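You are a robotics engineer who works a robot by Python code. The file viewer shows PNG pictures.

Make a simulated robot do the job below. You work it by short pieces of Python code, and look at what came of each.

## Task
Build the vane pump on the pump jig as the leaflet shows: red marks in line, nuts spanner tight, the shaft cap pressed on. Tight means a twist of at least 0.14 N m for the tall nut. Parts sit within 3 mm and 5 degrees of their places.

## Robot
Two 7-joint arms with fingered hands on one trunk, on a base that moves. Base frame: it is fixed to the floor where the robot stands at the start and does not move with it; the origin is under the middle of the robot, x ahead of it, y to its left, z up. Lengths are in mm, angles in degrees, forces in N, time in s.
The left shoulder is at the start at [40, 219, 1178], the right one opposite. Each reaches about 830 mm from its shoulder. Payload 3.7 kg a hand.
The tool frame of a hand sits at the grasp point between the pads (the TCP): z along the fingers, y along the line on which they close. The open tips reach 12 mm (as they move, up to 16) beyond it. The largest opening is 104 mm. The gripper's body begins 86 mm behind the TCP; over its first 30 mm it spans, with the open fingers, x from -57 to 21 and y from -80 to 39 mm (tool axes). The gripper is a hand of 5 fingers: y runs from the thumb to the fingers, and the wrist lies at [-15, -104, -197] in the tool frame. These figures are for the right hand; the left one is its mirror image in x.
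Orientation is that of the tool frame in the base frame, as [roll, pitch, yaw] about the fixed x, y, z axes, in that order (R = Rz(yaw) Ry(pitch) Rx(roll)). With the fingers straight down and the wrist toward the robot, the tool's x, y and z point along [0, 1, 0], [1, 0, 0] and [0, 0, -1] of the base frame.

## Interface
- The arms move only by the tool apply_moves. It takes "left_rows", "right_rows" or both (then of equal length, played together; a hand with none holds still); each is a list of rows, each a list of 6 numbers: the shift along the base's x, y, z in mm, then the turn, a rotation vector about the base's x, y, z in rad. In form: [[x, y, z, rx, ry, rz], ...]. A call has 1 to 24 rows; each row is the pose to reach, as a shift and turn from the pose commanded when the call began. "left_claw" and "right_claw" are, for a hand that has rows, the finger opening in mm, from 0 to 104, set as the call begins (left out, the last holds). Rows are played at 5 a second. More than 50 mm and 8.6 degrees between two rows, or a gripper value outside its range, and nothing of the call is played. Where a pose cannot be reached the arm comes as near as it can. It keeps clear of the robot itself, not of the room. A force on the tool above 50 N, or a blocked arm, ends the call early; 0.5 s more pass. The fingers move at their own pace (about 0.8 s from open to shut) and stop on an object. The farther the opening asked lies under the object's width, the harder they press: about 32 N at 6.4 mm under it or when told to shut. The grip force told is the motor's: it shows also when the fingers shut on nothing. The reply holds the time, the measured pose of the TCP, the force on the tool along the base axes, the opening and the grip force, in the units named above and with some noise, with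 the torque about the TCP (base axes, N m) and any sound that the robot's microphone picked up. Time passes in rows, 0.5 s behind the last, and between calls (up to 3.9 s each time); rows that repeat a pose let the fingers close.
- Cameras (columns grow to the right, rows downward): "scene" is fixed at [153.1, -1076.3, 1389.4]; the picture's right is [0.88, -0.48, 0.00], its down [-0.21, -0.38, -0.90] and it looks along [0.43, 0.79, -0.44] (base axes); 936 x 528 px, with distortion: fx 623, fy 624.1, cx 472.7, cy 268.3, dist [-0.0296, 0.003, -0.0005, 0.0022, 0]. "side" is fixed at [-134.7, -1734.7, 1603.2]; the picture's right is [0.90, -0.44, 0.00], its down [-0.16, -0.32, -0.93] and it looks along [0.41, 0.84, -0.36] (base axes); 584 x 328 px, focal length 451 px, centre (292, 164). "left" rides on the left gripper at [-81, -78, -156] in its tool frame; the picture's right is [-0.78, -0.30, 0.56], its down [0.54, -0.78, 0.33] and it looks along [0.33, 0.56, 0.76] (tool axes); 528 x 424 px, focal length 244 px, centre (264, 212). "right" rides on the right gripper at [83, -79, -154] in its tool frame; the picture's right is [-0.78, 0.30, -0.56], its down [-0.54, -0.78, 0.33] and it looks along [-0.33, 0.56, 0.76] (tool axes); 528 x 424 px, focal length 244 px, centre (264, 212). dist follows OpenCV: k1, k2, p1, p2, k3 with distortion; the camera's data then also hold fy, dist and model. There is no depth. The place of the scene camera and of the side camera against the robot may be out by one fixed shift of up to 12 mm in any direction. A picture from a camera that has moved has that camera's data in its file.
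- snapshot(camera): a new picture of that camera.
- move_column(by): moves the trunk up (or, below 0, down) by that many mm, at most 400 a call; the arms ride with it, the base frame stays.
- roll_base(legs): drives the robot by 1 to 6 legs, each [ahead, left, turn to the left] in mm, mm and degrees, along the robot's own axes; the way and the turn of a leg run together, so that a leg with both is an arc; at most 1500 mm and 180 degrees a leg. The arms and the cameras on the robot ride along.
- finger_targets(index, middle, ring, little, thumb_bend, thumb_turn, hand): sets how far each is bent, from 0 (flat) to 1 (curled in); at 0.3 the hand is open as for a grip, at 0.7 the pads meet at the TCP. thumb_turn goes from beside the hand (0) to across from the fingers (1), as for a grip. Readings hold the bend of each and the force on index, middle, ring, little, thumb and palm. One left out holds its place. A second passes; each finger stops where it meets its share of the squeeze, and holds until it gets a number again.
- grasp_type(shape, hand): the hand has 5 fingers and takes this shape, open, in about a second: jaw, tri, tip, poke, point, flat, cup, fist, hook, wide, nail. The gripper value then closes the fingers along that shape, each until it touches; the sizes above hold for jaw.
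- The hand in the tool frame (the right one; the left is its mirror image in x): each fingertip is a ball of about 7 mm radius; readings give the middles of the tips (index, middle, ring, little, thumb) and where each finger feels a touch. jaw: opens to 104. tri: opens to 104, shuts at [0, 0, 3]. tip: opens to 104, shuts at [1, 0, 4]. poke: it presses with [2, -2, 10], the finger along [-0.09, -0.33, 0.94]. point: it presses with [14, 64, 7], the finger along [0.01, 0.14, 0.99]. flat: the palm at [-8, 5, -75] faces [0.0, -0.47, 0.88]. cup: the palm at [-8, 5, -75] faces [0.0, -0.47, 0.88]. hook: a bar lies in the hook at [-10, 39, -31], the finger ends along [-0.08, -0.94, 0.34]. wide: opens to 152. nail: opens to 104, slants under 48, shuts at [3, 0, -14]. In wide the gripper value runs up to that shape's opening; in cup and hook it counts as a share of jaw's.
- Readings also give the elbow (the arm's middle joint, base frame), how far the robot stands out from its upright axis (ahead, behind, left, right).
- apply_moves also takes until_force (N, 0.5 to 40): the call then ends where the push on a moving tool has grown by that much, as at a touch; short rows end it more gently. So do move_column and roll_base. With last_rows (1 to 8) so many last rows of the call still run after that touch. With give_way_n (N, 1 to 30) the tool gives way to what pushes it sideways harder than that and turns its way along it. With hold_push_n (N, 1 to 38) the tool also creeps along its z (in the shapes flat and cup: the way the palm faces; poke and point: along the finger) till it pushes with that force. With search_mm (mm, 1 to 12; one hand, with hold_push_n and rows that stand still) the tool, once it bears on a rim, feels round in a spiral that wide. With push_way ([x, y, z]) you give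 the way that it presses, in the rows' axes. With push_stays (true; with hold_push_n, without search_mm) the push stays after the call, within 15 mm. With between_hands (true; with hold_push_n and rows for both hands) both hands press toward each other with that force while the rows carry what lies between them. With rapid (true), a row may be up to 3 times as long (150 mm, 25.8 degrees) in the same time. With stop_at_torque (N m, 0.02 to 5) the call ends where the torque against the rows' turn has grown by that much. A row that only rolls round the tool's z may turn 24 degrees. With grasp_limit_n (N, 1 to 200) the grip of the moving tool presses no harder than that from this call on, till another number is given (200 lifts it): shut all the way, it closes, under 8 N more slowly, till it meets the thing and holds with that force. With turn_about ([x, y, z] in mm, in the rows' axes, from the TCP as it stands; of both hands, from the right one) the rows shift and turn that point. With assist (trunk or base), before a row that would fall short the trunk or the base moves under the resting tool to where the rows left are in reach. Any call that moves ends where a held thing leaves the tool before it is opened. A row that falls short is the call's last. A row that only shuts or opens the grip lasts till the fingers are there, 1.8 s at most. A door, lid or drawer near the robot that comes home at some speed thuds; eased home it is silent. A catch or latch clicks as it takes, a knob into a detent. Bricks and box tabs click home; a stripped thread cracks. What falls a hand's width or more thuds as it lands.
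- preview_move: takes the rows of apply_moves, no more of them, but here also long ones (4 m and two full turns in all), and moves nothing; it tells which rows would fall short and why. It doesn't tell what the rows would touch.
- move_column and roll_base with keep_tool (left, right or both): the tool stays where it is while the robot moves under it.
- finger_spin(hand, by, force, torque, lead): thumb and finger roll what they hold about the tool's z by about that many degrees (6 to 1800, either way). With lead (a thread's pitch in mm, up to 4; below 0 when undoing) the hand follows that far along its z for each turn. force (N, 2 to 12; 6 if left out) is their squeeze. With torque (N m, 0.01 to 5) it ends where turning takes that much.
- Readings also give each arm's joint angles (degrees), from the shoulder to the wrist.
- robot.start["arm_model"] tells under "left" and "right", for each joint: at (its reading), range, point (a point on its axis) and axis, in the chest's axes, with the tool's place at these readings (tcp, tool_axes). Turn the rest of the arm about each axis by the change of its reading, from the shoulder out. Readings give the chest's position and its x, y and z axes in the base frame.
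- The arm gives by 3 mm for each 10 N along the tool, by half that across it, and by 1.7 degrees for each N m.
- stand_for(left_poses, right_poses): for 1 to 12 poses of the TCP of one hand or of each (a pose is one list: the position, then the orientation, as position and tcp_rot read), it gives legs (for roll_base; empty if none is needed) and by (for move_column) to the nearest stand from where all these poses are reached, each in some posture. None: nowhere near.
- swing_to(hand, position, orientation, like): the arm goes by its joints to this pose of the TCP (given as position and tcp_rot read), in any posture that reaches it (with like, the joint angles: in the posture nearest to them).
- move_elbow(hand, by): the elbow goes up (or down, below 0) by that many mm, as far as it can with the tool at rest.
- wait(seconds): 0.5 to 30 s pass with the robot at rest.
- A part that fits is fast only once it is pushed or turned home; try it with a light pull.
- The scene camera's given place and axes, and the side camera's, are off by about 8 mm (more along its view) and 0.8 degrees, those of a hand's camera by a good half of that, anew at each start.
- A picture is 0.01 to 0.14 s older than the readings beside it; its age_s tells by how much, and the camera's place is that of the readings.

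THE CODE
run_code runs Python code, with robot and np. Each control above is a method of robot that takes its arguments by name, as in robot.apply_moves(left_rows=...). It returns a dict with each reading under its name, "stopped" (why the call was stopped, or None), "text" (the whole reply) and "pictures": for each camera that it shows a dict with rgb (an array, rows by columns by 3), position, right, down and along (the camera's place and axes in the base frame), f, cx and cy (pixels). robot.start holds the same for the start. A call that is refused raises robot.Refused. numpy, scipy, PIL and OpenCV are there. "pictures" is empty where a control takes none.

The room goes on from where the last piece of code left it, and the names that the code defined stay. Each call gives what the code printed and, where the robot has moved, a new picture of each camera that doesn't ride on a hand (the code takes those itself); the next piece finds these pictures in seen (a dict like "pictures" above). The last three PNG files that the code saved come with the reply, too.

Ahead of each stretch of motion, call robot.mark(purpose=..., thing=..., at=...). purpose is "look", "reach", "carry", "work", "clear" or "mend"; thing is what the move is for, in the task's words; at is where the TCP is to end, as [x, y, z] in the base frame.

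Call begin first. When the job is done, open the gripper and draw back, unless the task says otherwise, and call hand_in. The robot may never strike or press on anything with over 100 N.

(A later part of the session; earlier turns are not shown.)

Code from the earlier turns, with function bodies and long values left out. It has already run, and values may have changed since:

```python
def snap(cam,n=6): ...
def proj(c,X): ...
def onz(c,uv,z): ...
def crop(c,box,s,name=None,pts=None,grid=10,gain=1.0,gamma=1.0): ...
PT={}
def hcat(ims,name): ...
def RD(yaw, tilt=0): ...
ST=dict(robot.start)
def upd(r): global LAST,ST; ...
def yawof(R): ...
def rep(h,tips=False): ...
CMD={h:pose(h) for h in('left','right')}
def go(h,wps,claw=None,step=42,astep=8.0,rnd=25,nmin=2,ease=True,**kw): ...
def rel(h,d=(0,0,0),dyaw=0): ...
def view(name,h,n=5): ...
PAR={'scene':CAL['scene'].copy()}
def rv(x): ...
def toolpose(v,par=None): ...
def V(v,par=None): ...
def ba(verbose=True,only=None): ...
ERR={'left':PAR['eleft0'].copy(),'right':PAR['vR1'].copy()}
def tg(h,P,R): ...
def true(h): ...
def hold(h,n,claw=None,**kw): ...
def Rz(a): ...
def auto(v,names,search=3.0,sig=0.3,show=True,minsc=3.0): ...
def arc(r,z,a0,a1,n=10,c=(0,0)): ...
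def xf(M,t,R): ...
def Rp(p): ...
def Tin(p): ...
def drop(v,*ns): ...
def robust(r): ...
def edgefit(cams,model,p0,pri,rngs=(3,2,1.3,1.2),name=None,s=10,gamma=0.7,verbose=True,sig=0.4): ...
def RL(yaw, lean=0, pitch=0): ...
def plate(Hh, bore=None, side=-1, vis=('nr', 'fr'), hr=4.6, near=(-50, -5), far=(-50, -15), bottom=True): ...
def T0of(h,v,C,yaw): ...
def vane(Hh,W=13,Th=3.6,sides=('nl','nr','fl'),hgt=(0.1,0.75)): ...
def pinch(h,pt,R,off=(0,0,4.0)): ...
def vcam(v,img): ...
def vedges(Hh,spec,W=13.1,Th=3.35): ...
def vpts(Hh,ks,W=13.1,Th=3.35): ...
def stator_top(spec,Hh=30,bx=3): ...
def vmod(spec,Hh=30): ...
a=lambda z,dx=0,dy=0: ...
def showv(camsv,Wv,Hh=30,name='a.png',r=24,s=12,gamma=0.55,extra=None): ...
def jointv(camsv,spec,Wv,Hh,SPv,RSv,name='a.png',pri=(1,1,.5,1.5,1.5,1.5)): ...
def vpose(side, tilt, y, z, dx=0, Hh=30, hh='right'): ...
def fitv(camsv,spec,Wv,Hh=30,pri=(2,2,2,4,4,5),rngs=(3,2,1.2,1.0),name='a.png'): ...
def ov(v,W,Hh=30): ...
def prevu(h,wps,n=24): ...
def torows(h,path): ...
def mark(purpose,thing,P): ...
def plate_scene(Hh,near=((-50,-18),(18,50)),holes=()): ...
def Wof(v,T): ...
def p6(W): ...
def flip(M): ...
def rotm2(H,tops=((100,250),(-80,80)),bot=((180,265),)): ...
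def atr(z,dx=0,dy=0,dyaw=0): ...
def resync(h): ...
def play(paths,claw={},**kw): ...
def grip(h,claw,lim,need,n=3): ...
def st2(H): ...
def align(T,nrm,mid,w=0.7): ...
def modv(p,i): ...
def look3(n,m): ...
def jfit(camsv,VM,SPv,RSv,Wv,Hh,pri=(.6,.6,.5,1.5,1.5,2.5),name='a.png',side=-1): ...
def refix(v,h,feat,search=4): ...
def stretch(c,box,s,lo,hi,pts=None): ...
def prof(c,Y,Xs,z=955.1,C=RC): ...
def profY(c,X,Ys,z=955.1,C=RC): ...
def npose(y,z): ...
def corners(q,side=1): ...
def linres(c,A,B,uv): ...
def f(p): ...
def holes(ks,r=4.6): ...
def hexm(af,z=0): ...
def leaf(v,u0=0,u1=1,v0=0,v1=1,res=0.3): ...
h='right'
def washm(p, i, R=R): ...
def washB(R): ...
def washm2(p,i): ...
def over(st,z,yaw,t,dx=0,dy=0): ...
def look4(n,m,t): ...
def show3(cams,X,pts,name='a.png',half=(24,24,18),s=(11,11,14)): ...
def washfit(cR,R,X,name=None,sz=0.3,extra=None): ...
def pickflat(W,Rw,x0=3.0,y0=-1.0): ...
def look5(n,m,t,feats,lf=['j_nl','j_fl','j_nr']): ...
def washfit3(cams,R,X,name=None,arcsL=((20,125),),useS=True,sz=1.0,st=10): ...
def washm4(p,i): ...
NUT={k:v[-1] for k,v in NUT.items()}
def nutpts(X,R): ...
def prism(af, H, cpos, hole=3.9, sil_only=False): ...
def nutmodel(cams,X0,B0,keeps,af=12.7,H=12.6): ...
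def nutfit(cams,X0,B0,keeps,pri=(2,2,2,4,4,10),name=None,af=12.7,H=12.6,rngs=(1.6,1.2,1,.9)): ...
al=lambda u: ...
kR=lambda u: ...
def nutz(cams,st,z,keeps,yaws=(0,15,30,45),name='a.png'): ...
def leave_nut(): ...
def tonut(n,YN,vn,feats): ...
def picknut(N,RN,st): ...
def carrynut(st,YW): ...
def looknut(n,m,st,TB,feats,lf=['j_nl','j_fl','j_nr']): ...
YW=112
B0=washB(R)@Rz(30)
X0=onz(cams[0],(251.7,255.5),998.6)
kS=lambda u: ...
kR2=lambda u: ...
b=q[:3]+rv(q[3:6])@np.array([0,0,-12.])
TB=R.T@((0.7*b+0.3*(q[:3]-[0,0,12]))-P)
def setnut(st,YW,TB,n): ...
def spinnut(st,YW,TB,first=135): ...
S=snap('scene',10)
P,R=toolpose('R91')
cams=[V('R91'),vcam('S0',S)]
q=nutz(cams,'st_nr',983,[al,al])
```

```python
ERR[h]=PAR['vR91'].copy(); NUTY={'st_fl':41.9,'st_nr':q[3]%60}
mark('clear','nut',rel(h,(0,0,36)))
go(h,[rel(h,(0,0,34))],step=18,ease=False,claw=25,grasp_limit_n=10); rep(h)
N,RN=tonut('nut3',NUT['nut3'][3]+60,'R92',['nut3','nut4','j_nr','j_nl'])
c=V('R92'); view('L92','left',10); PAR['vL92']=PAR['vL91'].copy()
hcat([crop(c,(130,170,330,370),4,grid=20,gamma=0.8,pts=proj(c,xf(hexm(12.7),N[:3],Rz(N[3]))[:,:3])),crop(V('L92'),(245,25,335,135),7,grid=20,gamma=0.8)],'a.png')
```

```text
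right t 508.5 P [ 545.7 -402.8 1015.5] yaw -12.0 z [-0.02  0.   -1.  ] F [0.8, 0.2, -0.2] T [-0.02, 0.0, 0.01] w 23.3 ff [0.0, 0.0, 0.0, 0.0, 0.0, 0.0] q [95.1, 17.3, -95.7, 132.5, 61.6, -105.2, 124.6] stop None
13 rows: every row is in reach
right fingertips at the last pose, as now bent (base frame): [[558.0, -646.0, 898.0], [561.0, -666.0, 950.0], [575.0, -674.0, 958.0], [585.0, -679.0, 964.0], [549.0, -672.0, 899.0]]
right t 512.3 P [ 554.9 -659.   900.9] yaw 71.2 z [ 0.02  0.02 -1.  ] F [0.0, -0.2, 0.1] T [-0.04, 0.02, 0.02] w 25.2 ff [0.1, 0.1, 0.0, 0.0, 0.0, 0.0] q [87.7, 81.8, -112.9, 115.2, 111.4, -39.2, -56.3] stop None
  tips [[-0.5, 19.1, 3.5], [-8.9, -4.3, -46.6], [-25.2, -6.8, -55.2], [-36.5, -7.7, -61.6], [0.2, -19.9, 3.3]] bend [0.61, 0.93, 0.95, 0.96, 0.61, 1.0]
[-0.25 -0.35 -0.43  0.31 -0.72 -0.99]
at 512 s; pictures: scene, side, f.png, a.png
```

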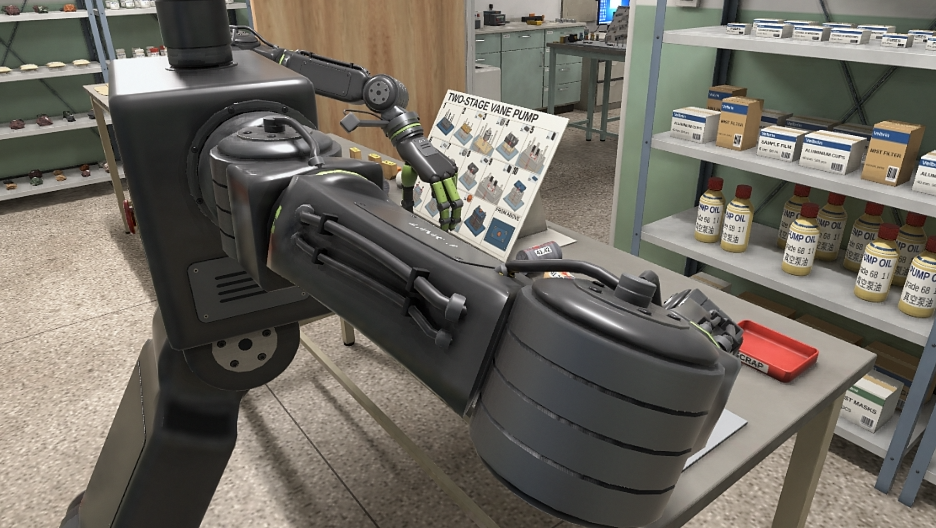

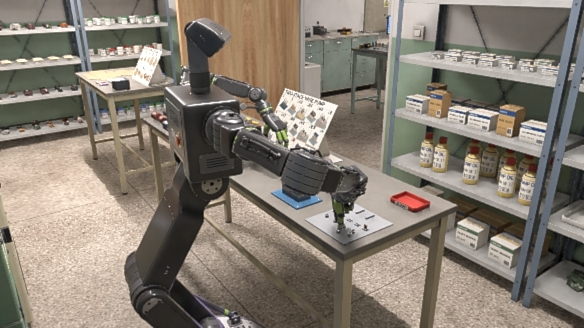

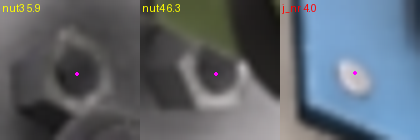

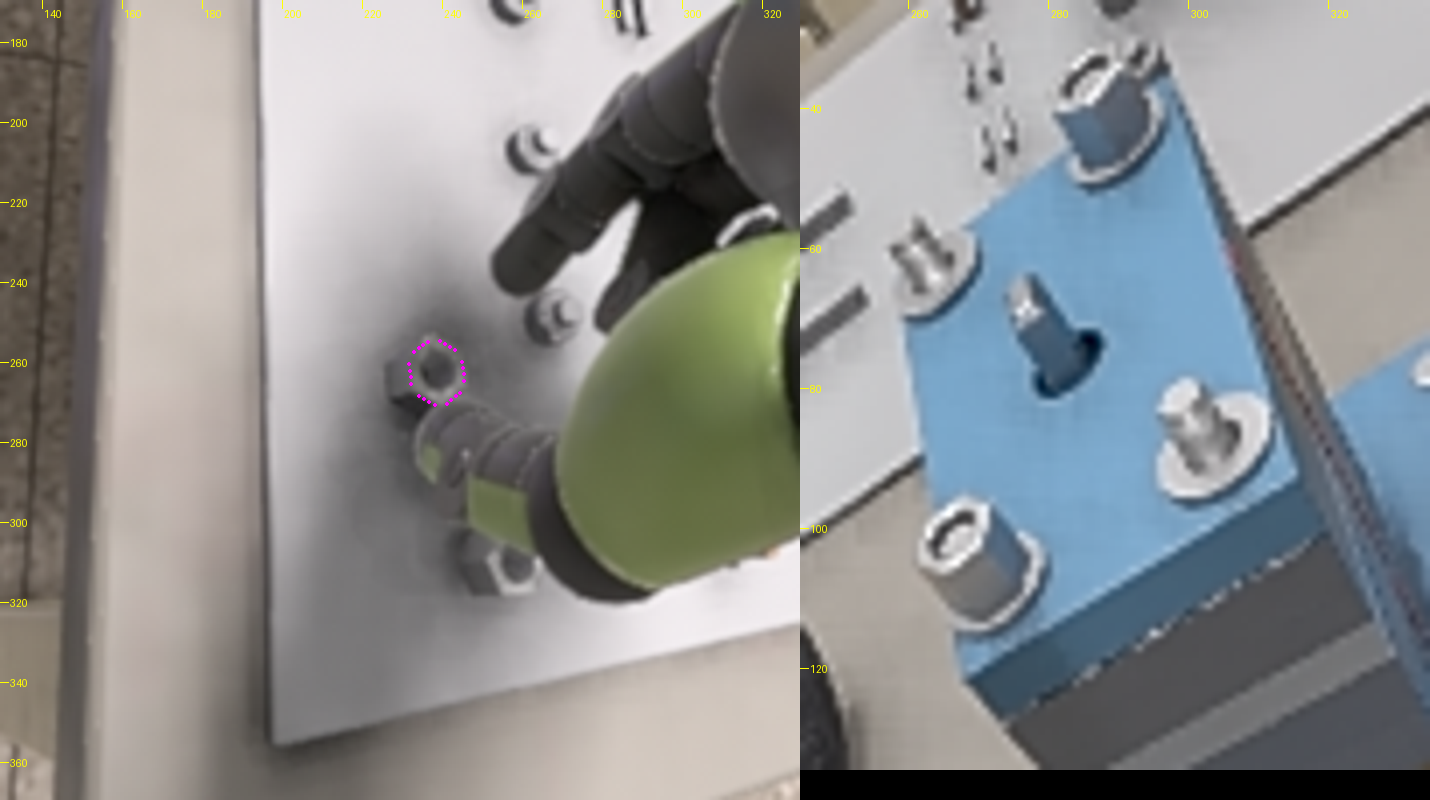

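```python
print(ST['right_elbow'])
def carrynut(st,YW):
    tp=np.array(ST['right_fingertips']); c=(tp[0]+tp[4])/2
    TB=np.array([c[0]+0.5,c[1],12.2]); ERR[h][:3]=0.5*ERR[h][:3]+0.5*np.array([-1.3,-1.5,-1.0])
    P0=CMD[h][0]; y0=yawof(CMD[h][1]); d=(PT[st][:2]-P0[:2]); 
    wps=[tg(h,(P0[0]+0.1*d[0],P0[1]+min(0.2*d[1],-540-P0[1] if P0[1]<-555 else 15),965),y0+0.25*(YW-y0)),tg(h,(P0[0]+0.6*d[0],-485,1020),y0+0.7*(YW-y0)),over(st,1012,YW,TB,0,-18),over(st,987.5,YW,TB)]
    r=prevu(h,wps); assert 'every row is in reach' in r['text']
    go(h,wps,step=38); rep(h,True); return TB
def looknut(n,m,st,TB,feats,lf=['j_nl','j_fl','j_nr']):
    cams,Xb,P,R=look5(n,m,TB,feats,lf); print(Xb,PT[st])
    B0=washB(R)@Rz(30); Xt=Xb+[0,0,12]; us=proj(cams[2],Xt)[0]
    kS=lambda u:(u[:,0]<us[0]+1.2)
    q=nutfit([cams[0],cams[2]],Xt,B0,[kR2,kS],pri=(2,2,2,3.,3.,10),name='b.png',H=12,rngs=(2,1.4,1.1,.9)); b=q[:3]+rv(q[3:6])@np.array([0,0,-12.]); b=0.7*b+0.3*(q[:3]-[0,0,12]); print('bottom',b,'in tool',R.T@(b-P))
    show3(cams,Xb,np.vstack([arc(3.2,0,0,315,8)[:,:3]+PT[st]]))
    return R.T@(b-P)
picknut(N,RN,'st_nl'); YW=112
TB=carrynut('st_nl',YW)
TB2=looknut(93,93,'st_nl',TB,['j_nl','j_nr','st_fr'])
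```

```text
[303.0, -905.9, 1213.7]
right t 513.8 P [ 554.6 -659.8  878.6] yaw 71.2 z [-0.    0.01 -1.  ] F [1.1, 0.5, -1.1] T [0.0, 0.0, 0.0] w 25.2 ff [0.1, 0.0, 0.0, 0.0, 0.0, 0.0] q [83.8, 79.4, -113.2, 112.7, 111.4, -37.0, -57.6] stop None
right t 515.3 P [ 554.7 -659.7  878.5] yaw 71.2 z [-0.    0.01 -1.  ] F [0.3, -0.5, -0.7] T [-0.01, -0.01, 0.04] w 11.1 ff [6.8, 0.1, 0.1, 0.1, 6.9, 0.0] q [83.8, 79.4, -113.2, 112.7, 111.4, -36.9, -57.7] stop None
  tips [[0.9, 11.2, 3.6], [-9.0, -2.9, -50.9], [-25.0, -7.3, -60.1], [-35.6, -8.2, -66.3], [-0.2, -11.8, 1.6]] bend [0.67, 0.96, 0.98, 0.99, 0.66, 1.0]
right t 516.2 P [ 554.5 -659.4  901.4] yaw 71.2 z [-0.    0.01 -1.  ] F [0.0, -0.7, -0.3] T [-0.03, 0.01, -0.02] w 10.9 ff [6.7, 0.1, 0.0, 0.0, 6.7, 0.1] q [86.1, 81.2, -111.1, 114.7, 110.8, -40.6, -55.0] stop None
  tips [[0.9, 11.2, 3.6], [-9.5, -2.1, -58.1], [-24.9, -6.1, -65.0], [-36.1, -6.5, -70.0], [1.3, -11.8, 2.9]] bend [0.67, 1.0, 1.0, 1.0, 0.66, 1.0]
11 rows: every row is in reach
right fingertips at the last pose, as now bent (base frame): [[525.0, -312.0, 996.0], [539.0, -321.0, 1058.0], [556.0, -318.0, 1064.0], [566.0, -315.0, 1069.0], [533.0, -333.0, 997.0]]
right t 519.6 P [ 528.7 -319.9  999.3] yaw 111.9 z [-0.01  0.   -1.  ] F [0.3, -0.4, 0.2] T [0.0, 0.02, 0.0] w 10.9 ff [6.5, 0.1, 0.1, 0.0, 6.5, 0.0] q [97.7, 22.2, -104.3, 108.3, 116.4, -45.3, -38.5] stop None
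  tips [[0.9, 11.2, 3.6], [-9.5, -2.1, -58.1], [-25.7, -5.2, -64.9], [-36.8, -6.6, -69.9], [1.3, -11.8, 2.9]] bend [0.67, 1.0, 1.0, 1.0, 0.66, 1.0]
[-1.39 -0.16 -0.72  0.36 -0.27 -1.15] [-1.53  0.87  1.75 -0.08  0.09  0.15]
[ 528.24 -321.61  987.51] [ 528.96 -322.39  980.66]
edgefit [ 529.67 -321.21  999.92   -3.29   -1.46   -4.62] 
   sd [0.15 0.25 0.29 1.27 0.91 2.24] rms px 0.22
bottom [ 529.86 -321.7   987.94] in tool [ 0.13 -0.99 11.75]
at 520 s; pictures: scene, side, f.png, b.png, a.png
```

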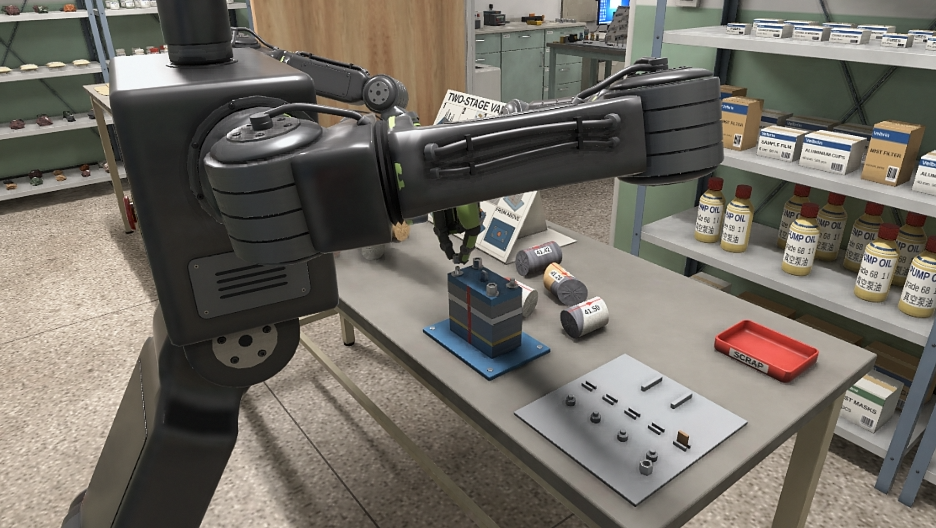

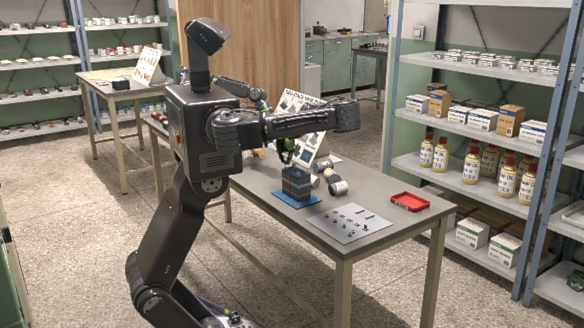

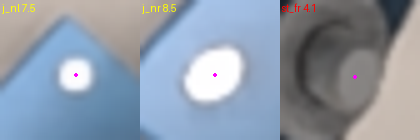

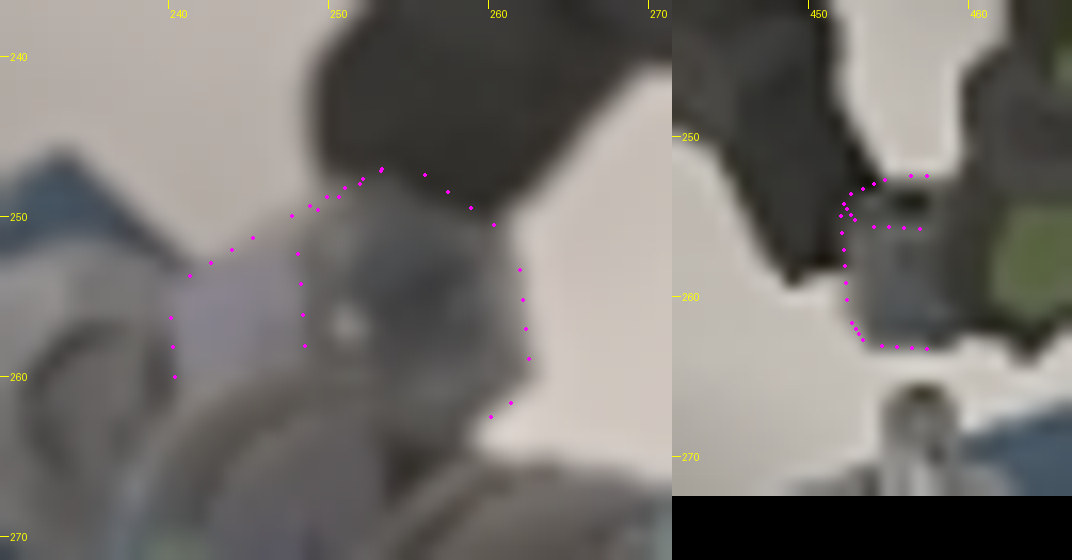

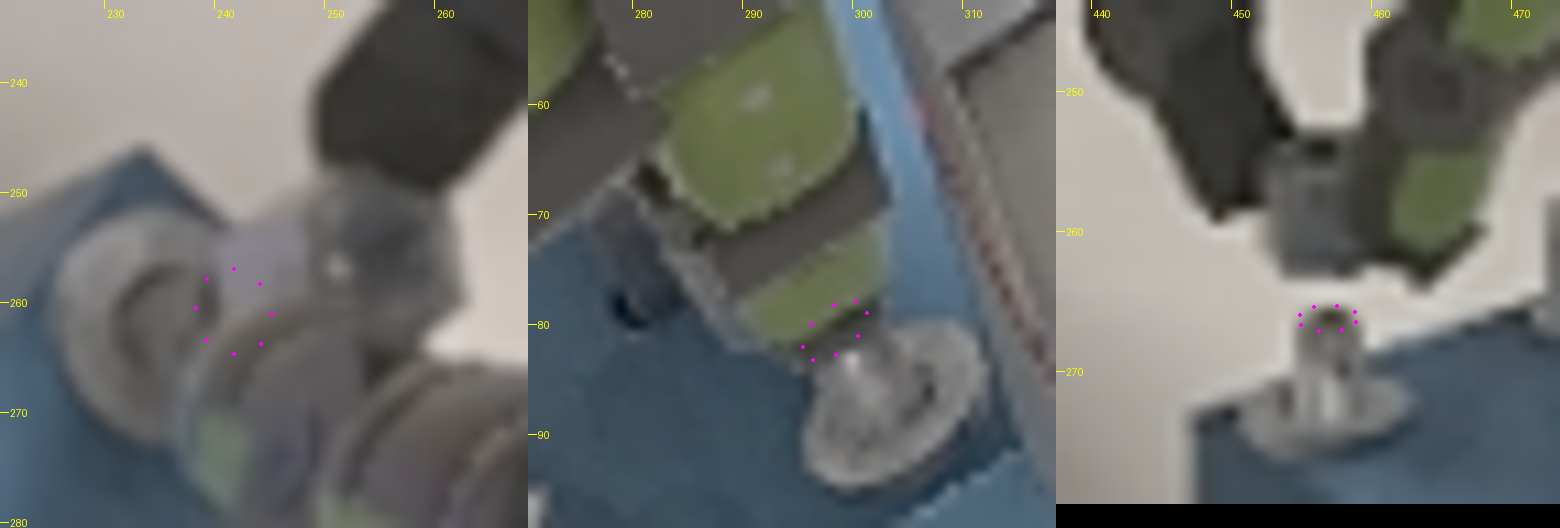

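```python
TB=TB2.copy()
zb=setnut('st_nl',YW,TB,94)
```

```text
ENDED EARLY stopped in row 6 (right hand): the force on the tool changed by as much as was asked; the commanded pose now lies on the row's line, as far along as the tool got
right t 521.7 P [ 530.1 -322.8  988.1] yaw 111.8 z [ 0.  0. -1.] F [-0.2, -1.9, 0.8] T [0.01, 0.01, 0.01] w 11.0 ff [6.1, 0.1, 0.1, 0.0, 7.7, 0.0] q [97.8, 22.1, -106.1, 108.9, 115.5, -43.3, -38.6] stop stopped in row 6 (right hand): the force on the tool changed by as much as was asked; the commanded pose now lies on the row's line, as far along as the tool got
  tips [[0.9, 11.2, 3.6], [-9.5, -2.1, -58.1], [-25.7, -5.2, -64.9], [-36.8, -6.6, -69.9], [1.3, -11.8, 2.9]] bend [0.67, 1.0, 1.0, 1.0, 0.66, 1.0]
[ 528.96 -322.39  976.08]
[-1.26 -0.67 -0.89  0.64 -0.35 -1.33]
[ 529.11 -322.85  975.9 ]
at 522 s; pictures: scene, side, b.png
```

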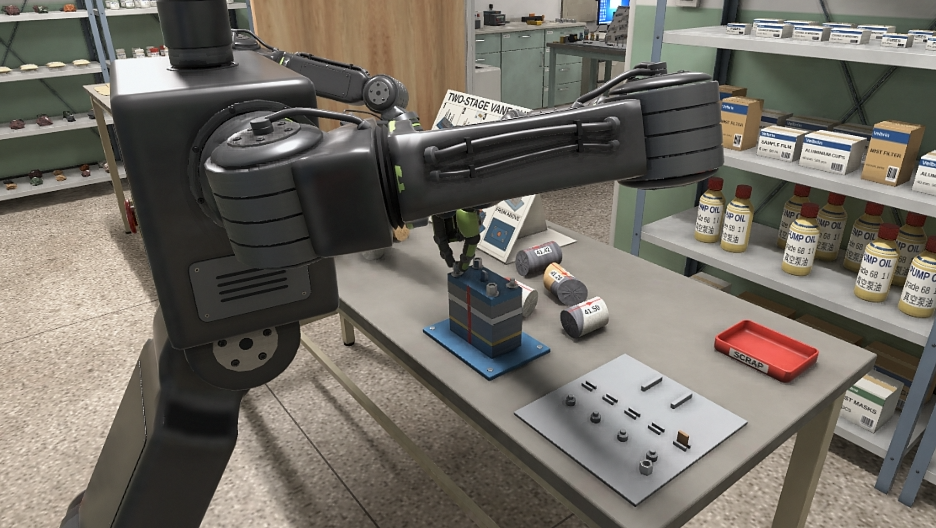

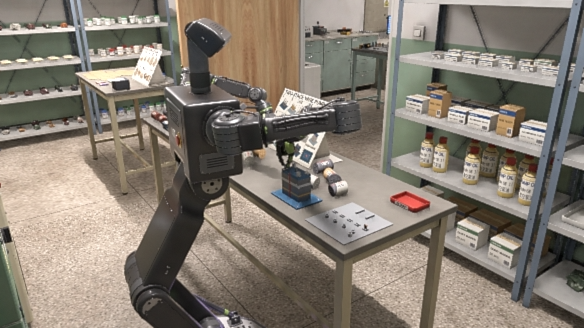

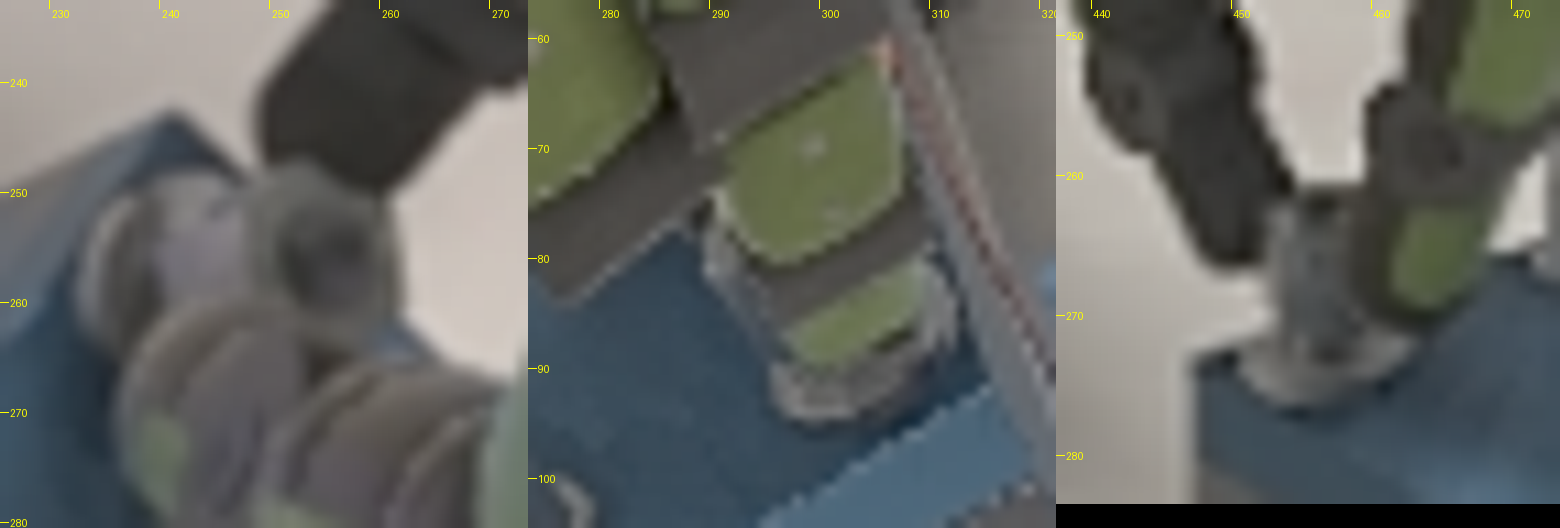

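```python
ERR[h]=PAR['vR94'].copy()
r=spinnut('st_nl',YW,TB)
view('R95','right',8); S=snap('scene',10); auto('R95',['j_nl','j_nr','j_fl'],3,minsc=5.5,show=False); ba(False); print(PAR['vR95']); P,R=toolpose('R95'); print(P)
cams=[V('R95'),vcam('S0',S)]
q=nutz(cams,'st_nl',982.5,[al,al])
```

```text
right t 522.7 P [ 530.3 -322.7  987.9] yaw 111.8 z [ 0.  0. -1.] F [-0.3, -1.9, 2.8] T [-0.01, 0.0, 0.03] w 11.0 ff [6.6, 0.0, 0.0, 0.1, 7.5, 0.0] q [97.7, 22.1, -106.1, 108.8, 115.5, -43.3, -38.7] stop None
[ 529.11 -322.85  975.83]
right t 618.1 P [ 518.6 -327.4  983.9] yaw 172.6 z [-0.01 -0.01 -1.  ] F [-0.5, -2.1, 0.3] T [-0.03, 0.02, 0.0] w 0.0 ff [0.0, 0.1, 0.1, 0.0, 0.0, 0.1] q [76.5, 5.9, -80.9, 86.6, 113.8, -97.9, -88.7] stop the grip shut on nothing
  tips [[2.5, 2.8, 3.7], [-9.3, -4.5, -48.5], [-25.0, -7.3, -57.3], [-35.9, -8.2, -63.7], [5.5, -2.5, 2.0]] bend [0.7, 0.94, 0.96, 0.98, 0.72, 1.0]
1326.0 29 the grip shut on nothing
[-1.98  0.08 -1.07  0.76 -0.34 -1.3 ]
[ 517.08 -327.35  983.63]
[(np.float32(9.63), 0.22, [529.1, -322.5, 981.9, 25.3]), (np.float32(9.62), 0.27, [529.3, -322.5, 982.2, 25.5]), (np.float32(9.37), 0.25, [528.9, -322.3, 981.4, 19.4]), (np.float32(8.79), 0.22, [529.1, -322.9, 982.2, 35.1])]
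edgefit [ 529.17 -322.49  981.94   26.26] 
   sd [0.1  0.16 0.24 1.9 ] rms px 0.23
at 618 s; pictures: scene, side, a.png
```

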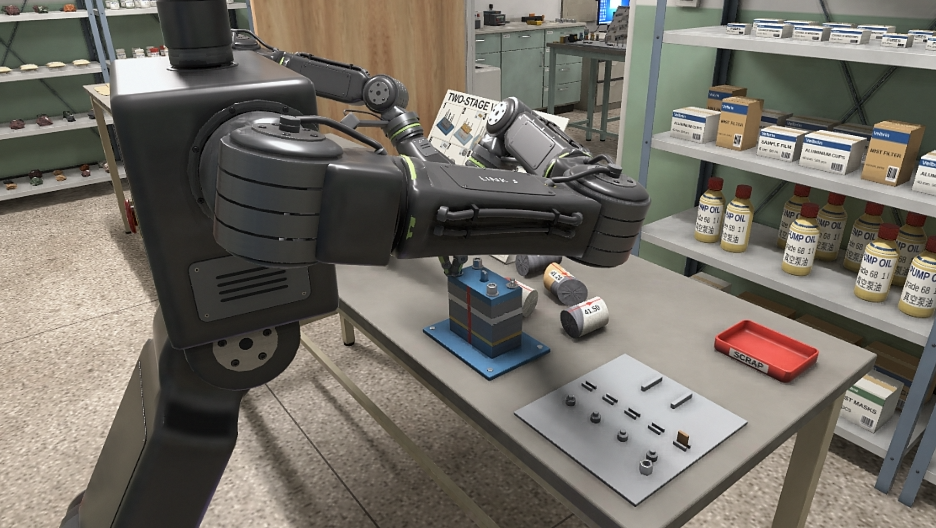

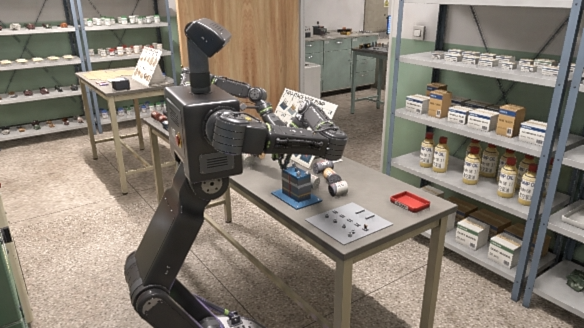

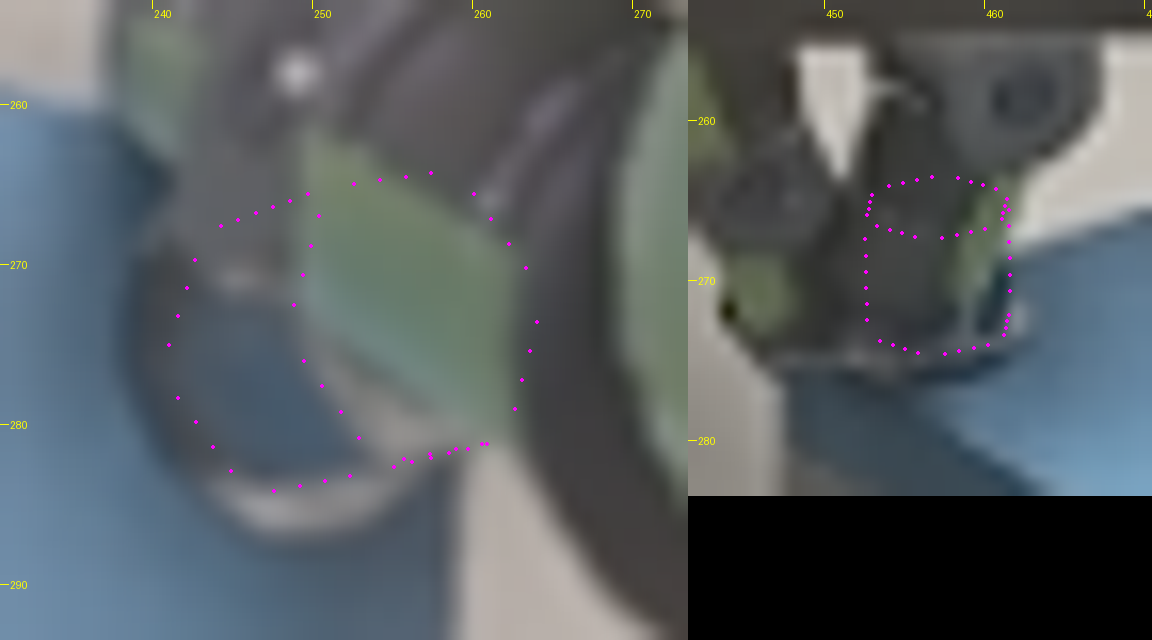

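```python
print(r['text'][-1500:]); rep('left',True)
view('L94','left',8); PAR['vL94']=PAR['vL93'].copy(); auto('L94',['j_nl','j_fl','j_nr'],3,minsc=5.5); ba(False); print(PAR['vL94'])
sd=snap('side',6)
hcat([crop(V('R95'),(0,0,528,424),1.7,grid=50),crop(V('L94'),(0,0,528,424),1.7,grid=50)],'a.png')
hcat([crop(cams[1],(400,160,560,380),4,grid=20,gamma=0.7),crop(V('L94'),(240,0,350,140),6,grid=20,gamma=0.7)],'b.png')
```

```text
clock: 618.1
left_position: [562.7, -144.0, 990.6]
left_tcp_rot: [179.8, 0.4, 21.9]
left_ft_force: [-0.7, -0.1, -0.1]
left_mean force: [-0.05, 0.07, 0.11]
left_wrist_torque: [-0.02, -0.05, 0.0]
left_width: 77.0
left_finger_force: 0.2
left_shape: tri
left_bend: [0.41, 0.4, 0.95, 0.96, 0.4, 0.99]
left_finger forces: [0.1, 0.0, 0.0, 0.0, 0.1, 0.0]
left_fingertips: [[-9.2, 45.4, 5.0], [8.0, 45.5, 3.7], [24.9, -7.3, -54.3], [36.4, -7.6, -60.5], [0.4, -45.9, 2.2]]
left_joint angles: [109.9, 77.6, -119.3, 124.1, 106.9, -46.3, -31.5]
left_elbow: [318.2, 146.6, 1244.7]
right_position: [518.6, -327.4, 983.9]
right_tcp_rot: [179.4, -0.6, -97.4]
right_ft_force: [-0.5, -2.1, 0.3]
right_mean force: [-2.08, -5.29, 0.65]
right_wrist_torque: [-0.03, 0.02, 0.0]
right_width: 0.0
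right_finger_force: 19.8
right_shape: tip
right_bend: [0.7, 0.94, 0.96, 0.98, 0.72, 1.0]
right_finger forces: [0.0, 0.1, 0.1, 0.0, 0.0, 0.1]
right_fingertips: [[2.5, 2.8, 3.7], [-9.3, -4.5, -48.5], [-25.0, -7.3, -57.3], [-35.9, -8.2, -63.7], [5.5, -2.5, 2.0]]
right_joint angles: [76.5, 5.9, -80.9, 86.6, 113.8, -97.9, -88.7]
right_elbow: [548.1, -607.2, 1154.7]
trunk travel left (down, up): [-461.0, 11.0]
robot x, y, heading: [193.6, -373.8, 0.2]
stands out: [482.0, 297.0, 598.0, 291.0]
chest position: [200.2, -374.8, 1223.2]
chest axes: [[1.0, 0.0012, -0.0022], [-0.0012, 1.0, -0.0013], [0.0022, 0.0013, 1.0]]
fingers rolled: 1326.0
strokes: 29
stopped: the grip shut on nothing
left t 618.1 P [ 562.7 -144.   990.6] yaw -68.1 z [-0.01 -0.01 -1.  ] F [-0.7, -0.1, -0.1] T [-0.02, -0.05, 0.0] w 77.0 ff [0.1, 0.0, 0.0, 0.0, 0.1, 0.0] q [109.9, 77.6, -119.3, 124.1, 106.9, -46.3, -31.5] stop the grip shut on nothing
  tips [[-9.2, 45.4, 5.0], [8.0, 45.5, 3.7], [24.9, -7.3, -54.3], [36.4, -7.6, -60.5], [0.4, -45.9, 2.2]] bend [0.41, 0.4, 0.95, 0.96, 0.4, 0.99]
[-1.29  0.87  1.62 -0.12  0.13  0.14]
at 618 s; pictures: f.png, a.png, b.png
```

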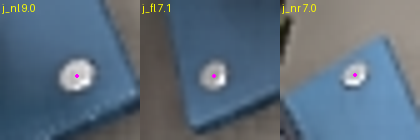

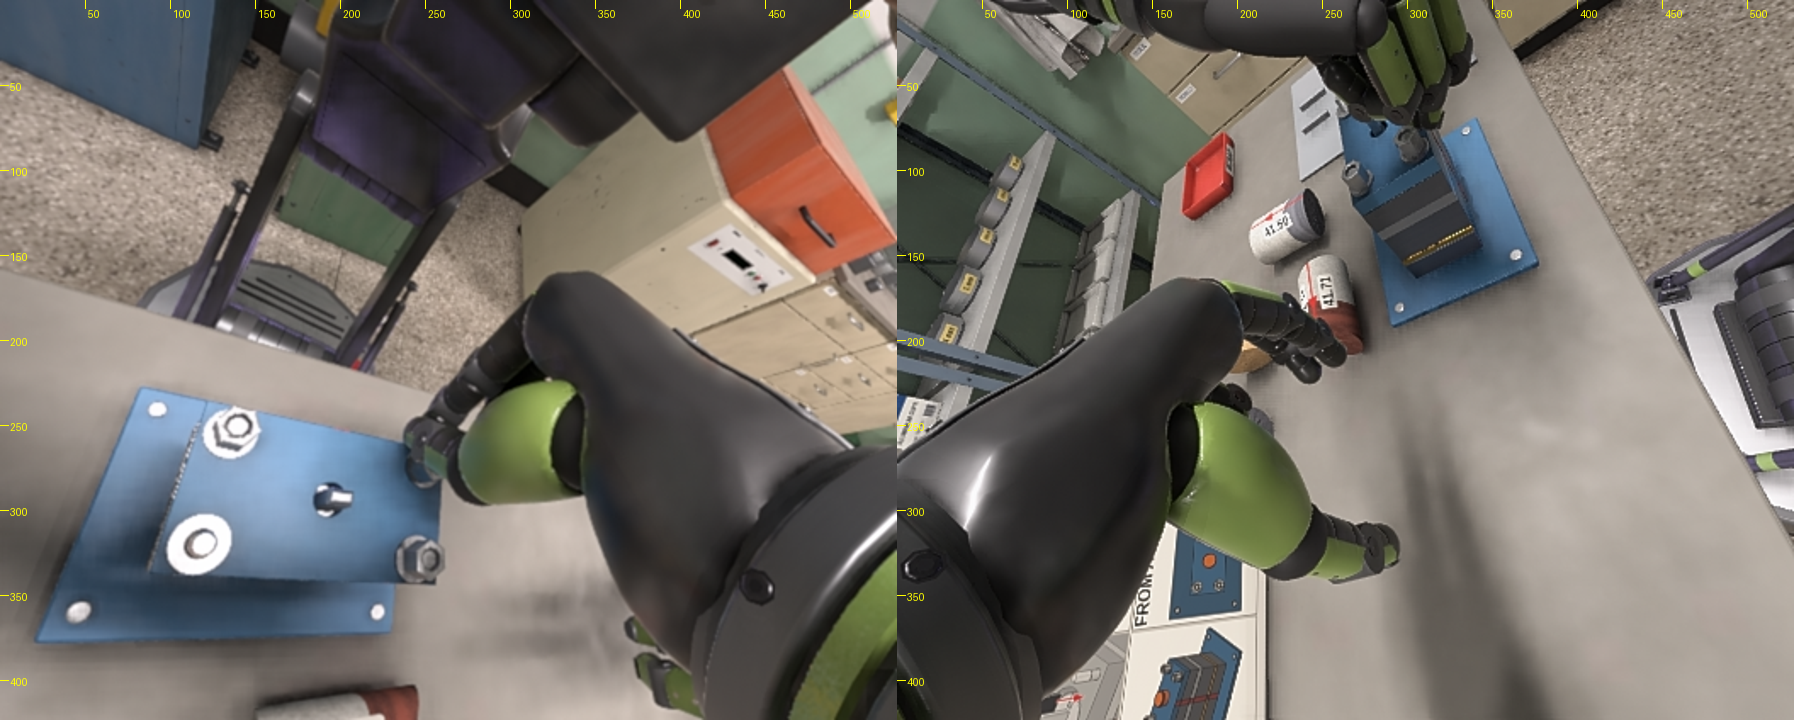

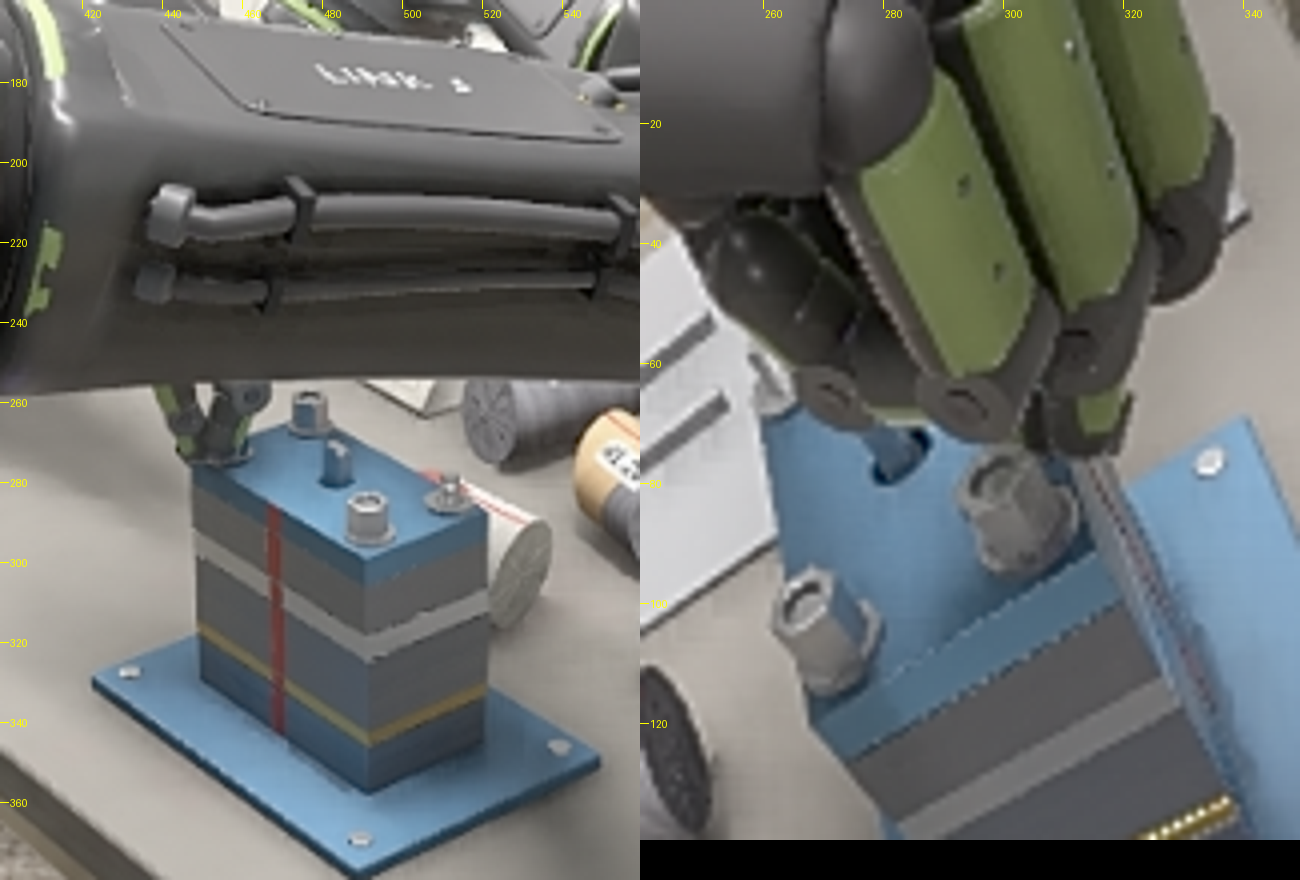

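```python
ERR[h]=PAR['vR95'].copy()
qn=nutz([V('R95'),V('L94')],'st_nl',982,[lambda u:(u[:,1]>272)&(u[:,0]<256),lambda u:u[:,1]>78],name='b.png')
YN=qn[3]%60+120
if YN>160: YN-=60
print(YN)
G=lambda z,yaw: pinch(h,(*PT['st_nl'][:2],z),RD(yaw),(0.6,0,0))
wps=[rel(h,(-2,-3,22)),G(1004,YN),G(983.5,YN)]
r=prevu(h,wps+[G(983.5,YN-50),G(983.5,YN-100)]); assert 'every row is in reach' in r['text']
mark('mend','nut',G(983.5,YN))
go(h,wps[:1],step=12,ease=False)
go(h,wps[1:2],claw=25,grasp_limit_n=12); rep(h,True)
view('R96','right',8); auto('R96',['j_nl','j_nr','j_fr','st_fr'],3,minsc=5.5); ba(False); print(PAR['vR96']); ERR[h]=PAR['vR96'].copy()
view('L95','left',8); PAR['vL95']=PAR['vL94'].copy(); S=snap('scene',8)
qn=nutz([V('R96'),vcam('S0',S)],'st_nl',982,[al,al])
```

```text
[(np.float32(10.76), 0.23, [528.9, -322.8, 982.2, 34.9]), (np.float32(10.68), 0.2, [528.9, -322.8, 982.2, 35.2]), (np.float32(10.04), 0.23, [529.0, -322.4, 981.8, 23.8]), (np.float32(9.7), 0.29, [529.1, -322.6, 981.9, -1.4])]
edgefit [ 528.94 -322.81  982.21   34.76] 
   sd [0.08 0.13 0.14 2.05] rms px 0.21
154.75629038324968
18 rows: every row is in reach
right fingertips at the last pose, as now bent (base frame): [[530.0, -318.0, 980.0], [534.0, -329.0, 1033.0], [546.0, -340.0, 1041.0], [554.0, -347.0, 1049.0], [523.0, -320.0, 982.0]]
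right t 620.4 P [ 530.6 -320.2 1005.6] yaw 154.6 z [ 0.01  0.   -1.  ] F [0.1, 0.8, -0.2] T [-0.04, 0.02, 0.0] w 26.2 ff [0.0, 0.1, 0.0, 0.0, 0.0, 0.1] q [77.0, 10.2, -77.4, 90.3, 112.7, -90.3, -73.8] stop None
  tips [[-0.7, 18.7, 4.0], [-8.0, -4.1, -47.7], [-24.9, -7.0, -55.7], [-37.4, -7.4, -62.5], [-0.3, -19.9, 2.4]] bend [0.6, 0.93, 0.95, 0.96, 0.6, 1.0]
[-1.4   1.44 -0.57  0.81 -0.56 -1.38]
[(np.float32(14.48), 0.27, [528.9, -321.7, 981.2, 25.6]), (np.float32(14.46), 0.27, [529.0, -321.7, 981.1, 29.9]), (np.float32(14.42), 0.28, [529.0, -321.7, 981.3, 22.9]), (np.float32(14.29), 0.29, [529.0, -321.9, 981.6, 22.3])]
edgefit [ 528.94 -321.59  981.06   26.3 ] 
   sd [0.07 0.14 0.19 1.54] rms px 0.26
at 620 s; pictures: scene, side, b.png, f.png, a.png
```

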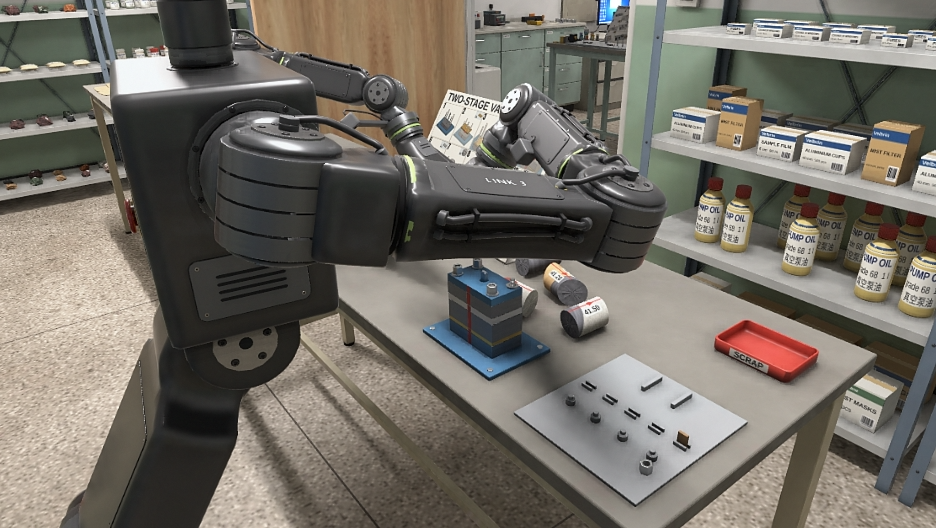

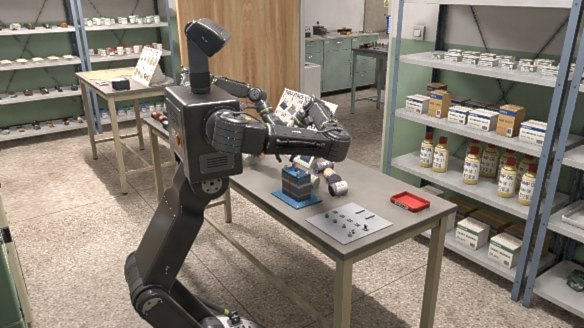

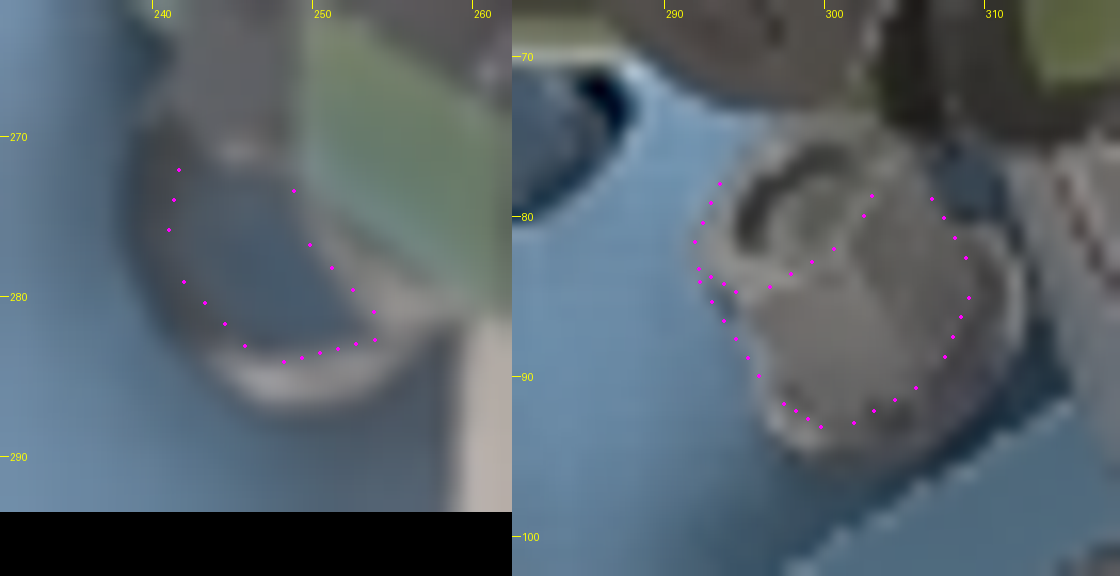

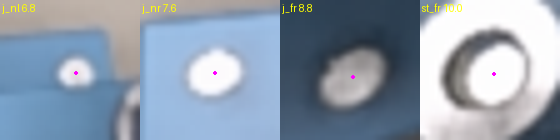

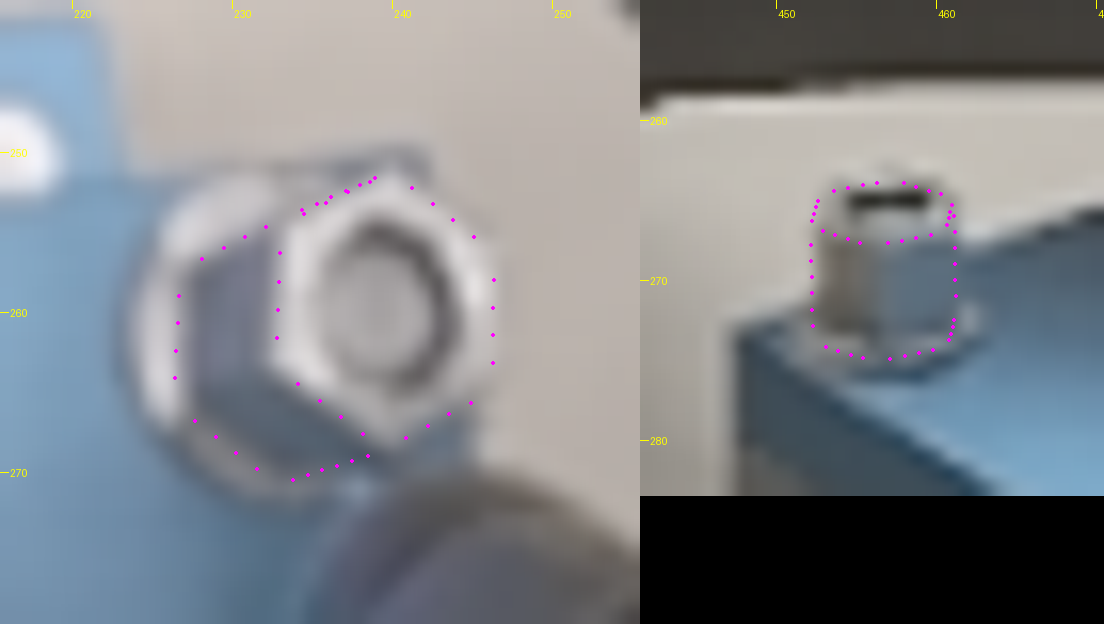

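```python
drop('R96','j_nl'); ba(False); ERR[h]=PAR['vR96'].copy(); YN=148
go(h,[G(982.6,YN)],step=12,until_force=4); rep(h)
ok=grip(h,0,12,9)
mark('work','nut',G(982.6,YN-100))
path=[G(982.6,YN-4.5*k) for k in range(1,25)]
play({h:path},stop_at_torque=0.06); rep(h,True); print(LAST['text'][-200:])
```

```text
right t 621.9 P [ 529.4 -321.6  982.2] yaw 148.1 z [ 0.   -0.01 -1.  ] F [-0.7, 0.3, 0.5] T [0.02, -0.05, -0.03] w 26.3 ff [0.0, 0.0, 0.1, 0.1, 0.1, 0.0] q [75.4, 12.7, -79.4, 92.6, 110.5, -84.9, -69.5] stop None
right t 623.9 P [ 528.9 -321.2  982.6] yaw 148.1 z [-0.   -0.01 -1.  ] F [-1.6, 1.4, -1.2] T [0.02, -0.01, 0.02] w 8.5 ff [11.3, 0.0, 0.1, 0.0, 9.0, 0.0] q [75.4, 12.7, -79.4, 92.6, 110.5, -84.9, -69.5] stop None
  tips [[0.9, 9.9, 4.6], [-7.7, -2.3, -54.6], [-24.6, -6.2, -62.9], [-35.9, -7.5, -68.2], [-0.2, -12.3, 3.0]] bend [0.67, 0.98, 1.0, 1.0, 0.66, 1.0]
ENDED EARLY stopped in row 5 (right hand): the torque grew by the amount asked; the commanded pose is now the measured one
right t 625.6 P [ 529.  -321.7  982.6] yaw 128.7 z [-0.   -0.01 -1.  ] F [-2.1, 0.3, -0.2] T [0.0, -0.01, 0.04] w 7.7 ff [13.5, 0.0, 0.0, 0.0, 11.2, 0.0] q [74.5, 18.5, -79.6, 100.8, 104.6, -73.9, -50.7] stop stopped in row 5 (right hand): the torque grew by the amount asked; the commanded pose is now the measured one
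  tips [[0.9, 9.9, 4.6], [-7.9, -2.3, -58.8], [-24.7, -3.7, -66.0], [-37.2, -5.0, -71.3], [-1.5, -11.9, 3.1]] bend [0.67, 1.0, 1.0, 1.0, 0.66, 1.0]
3.3]
chest axes: [[1.0, 0.0012, -0.0016], [-0.0012, 1.0, -0.0017], [0.0016, 0.0017, 1.0]]
stopped in row 5 (right hand): the torque grew by the amount asked; the commanded pose is now the measured one
at 626 s; pictures: scene, side
```

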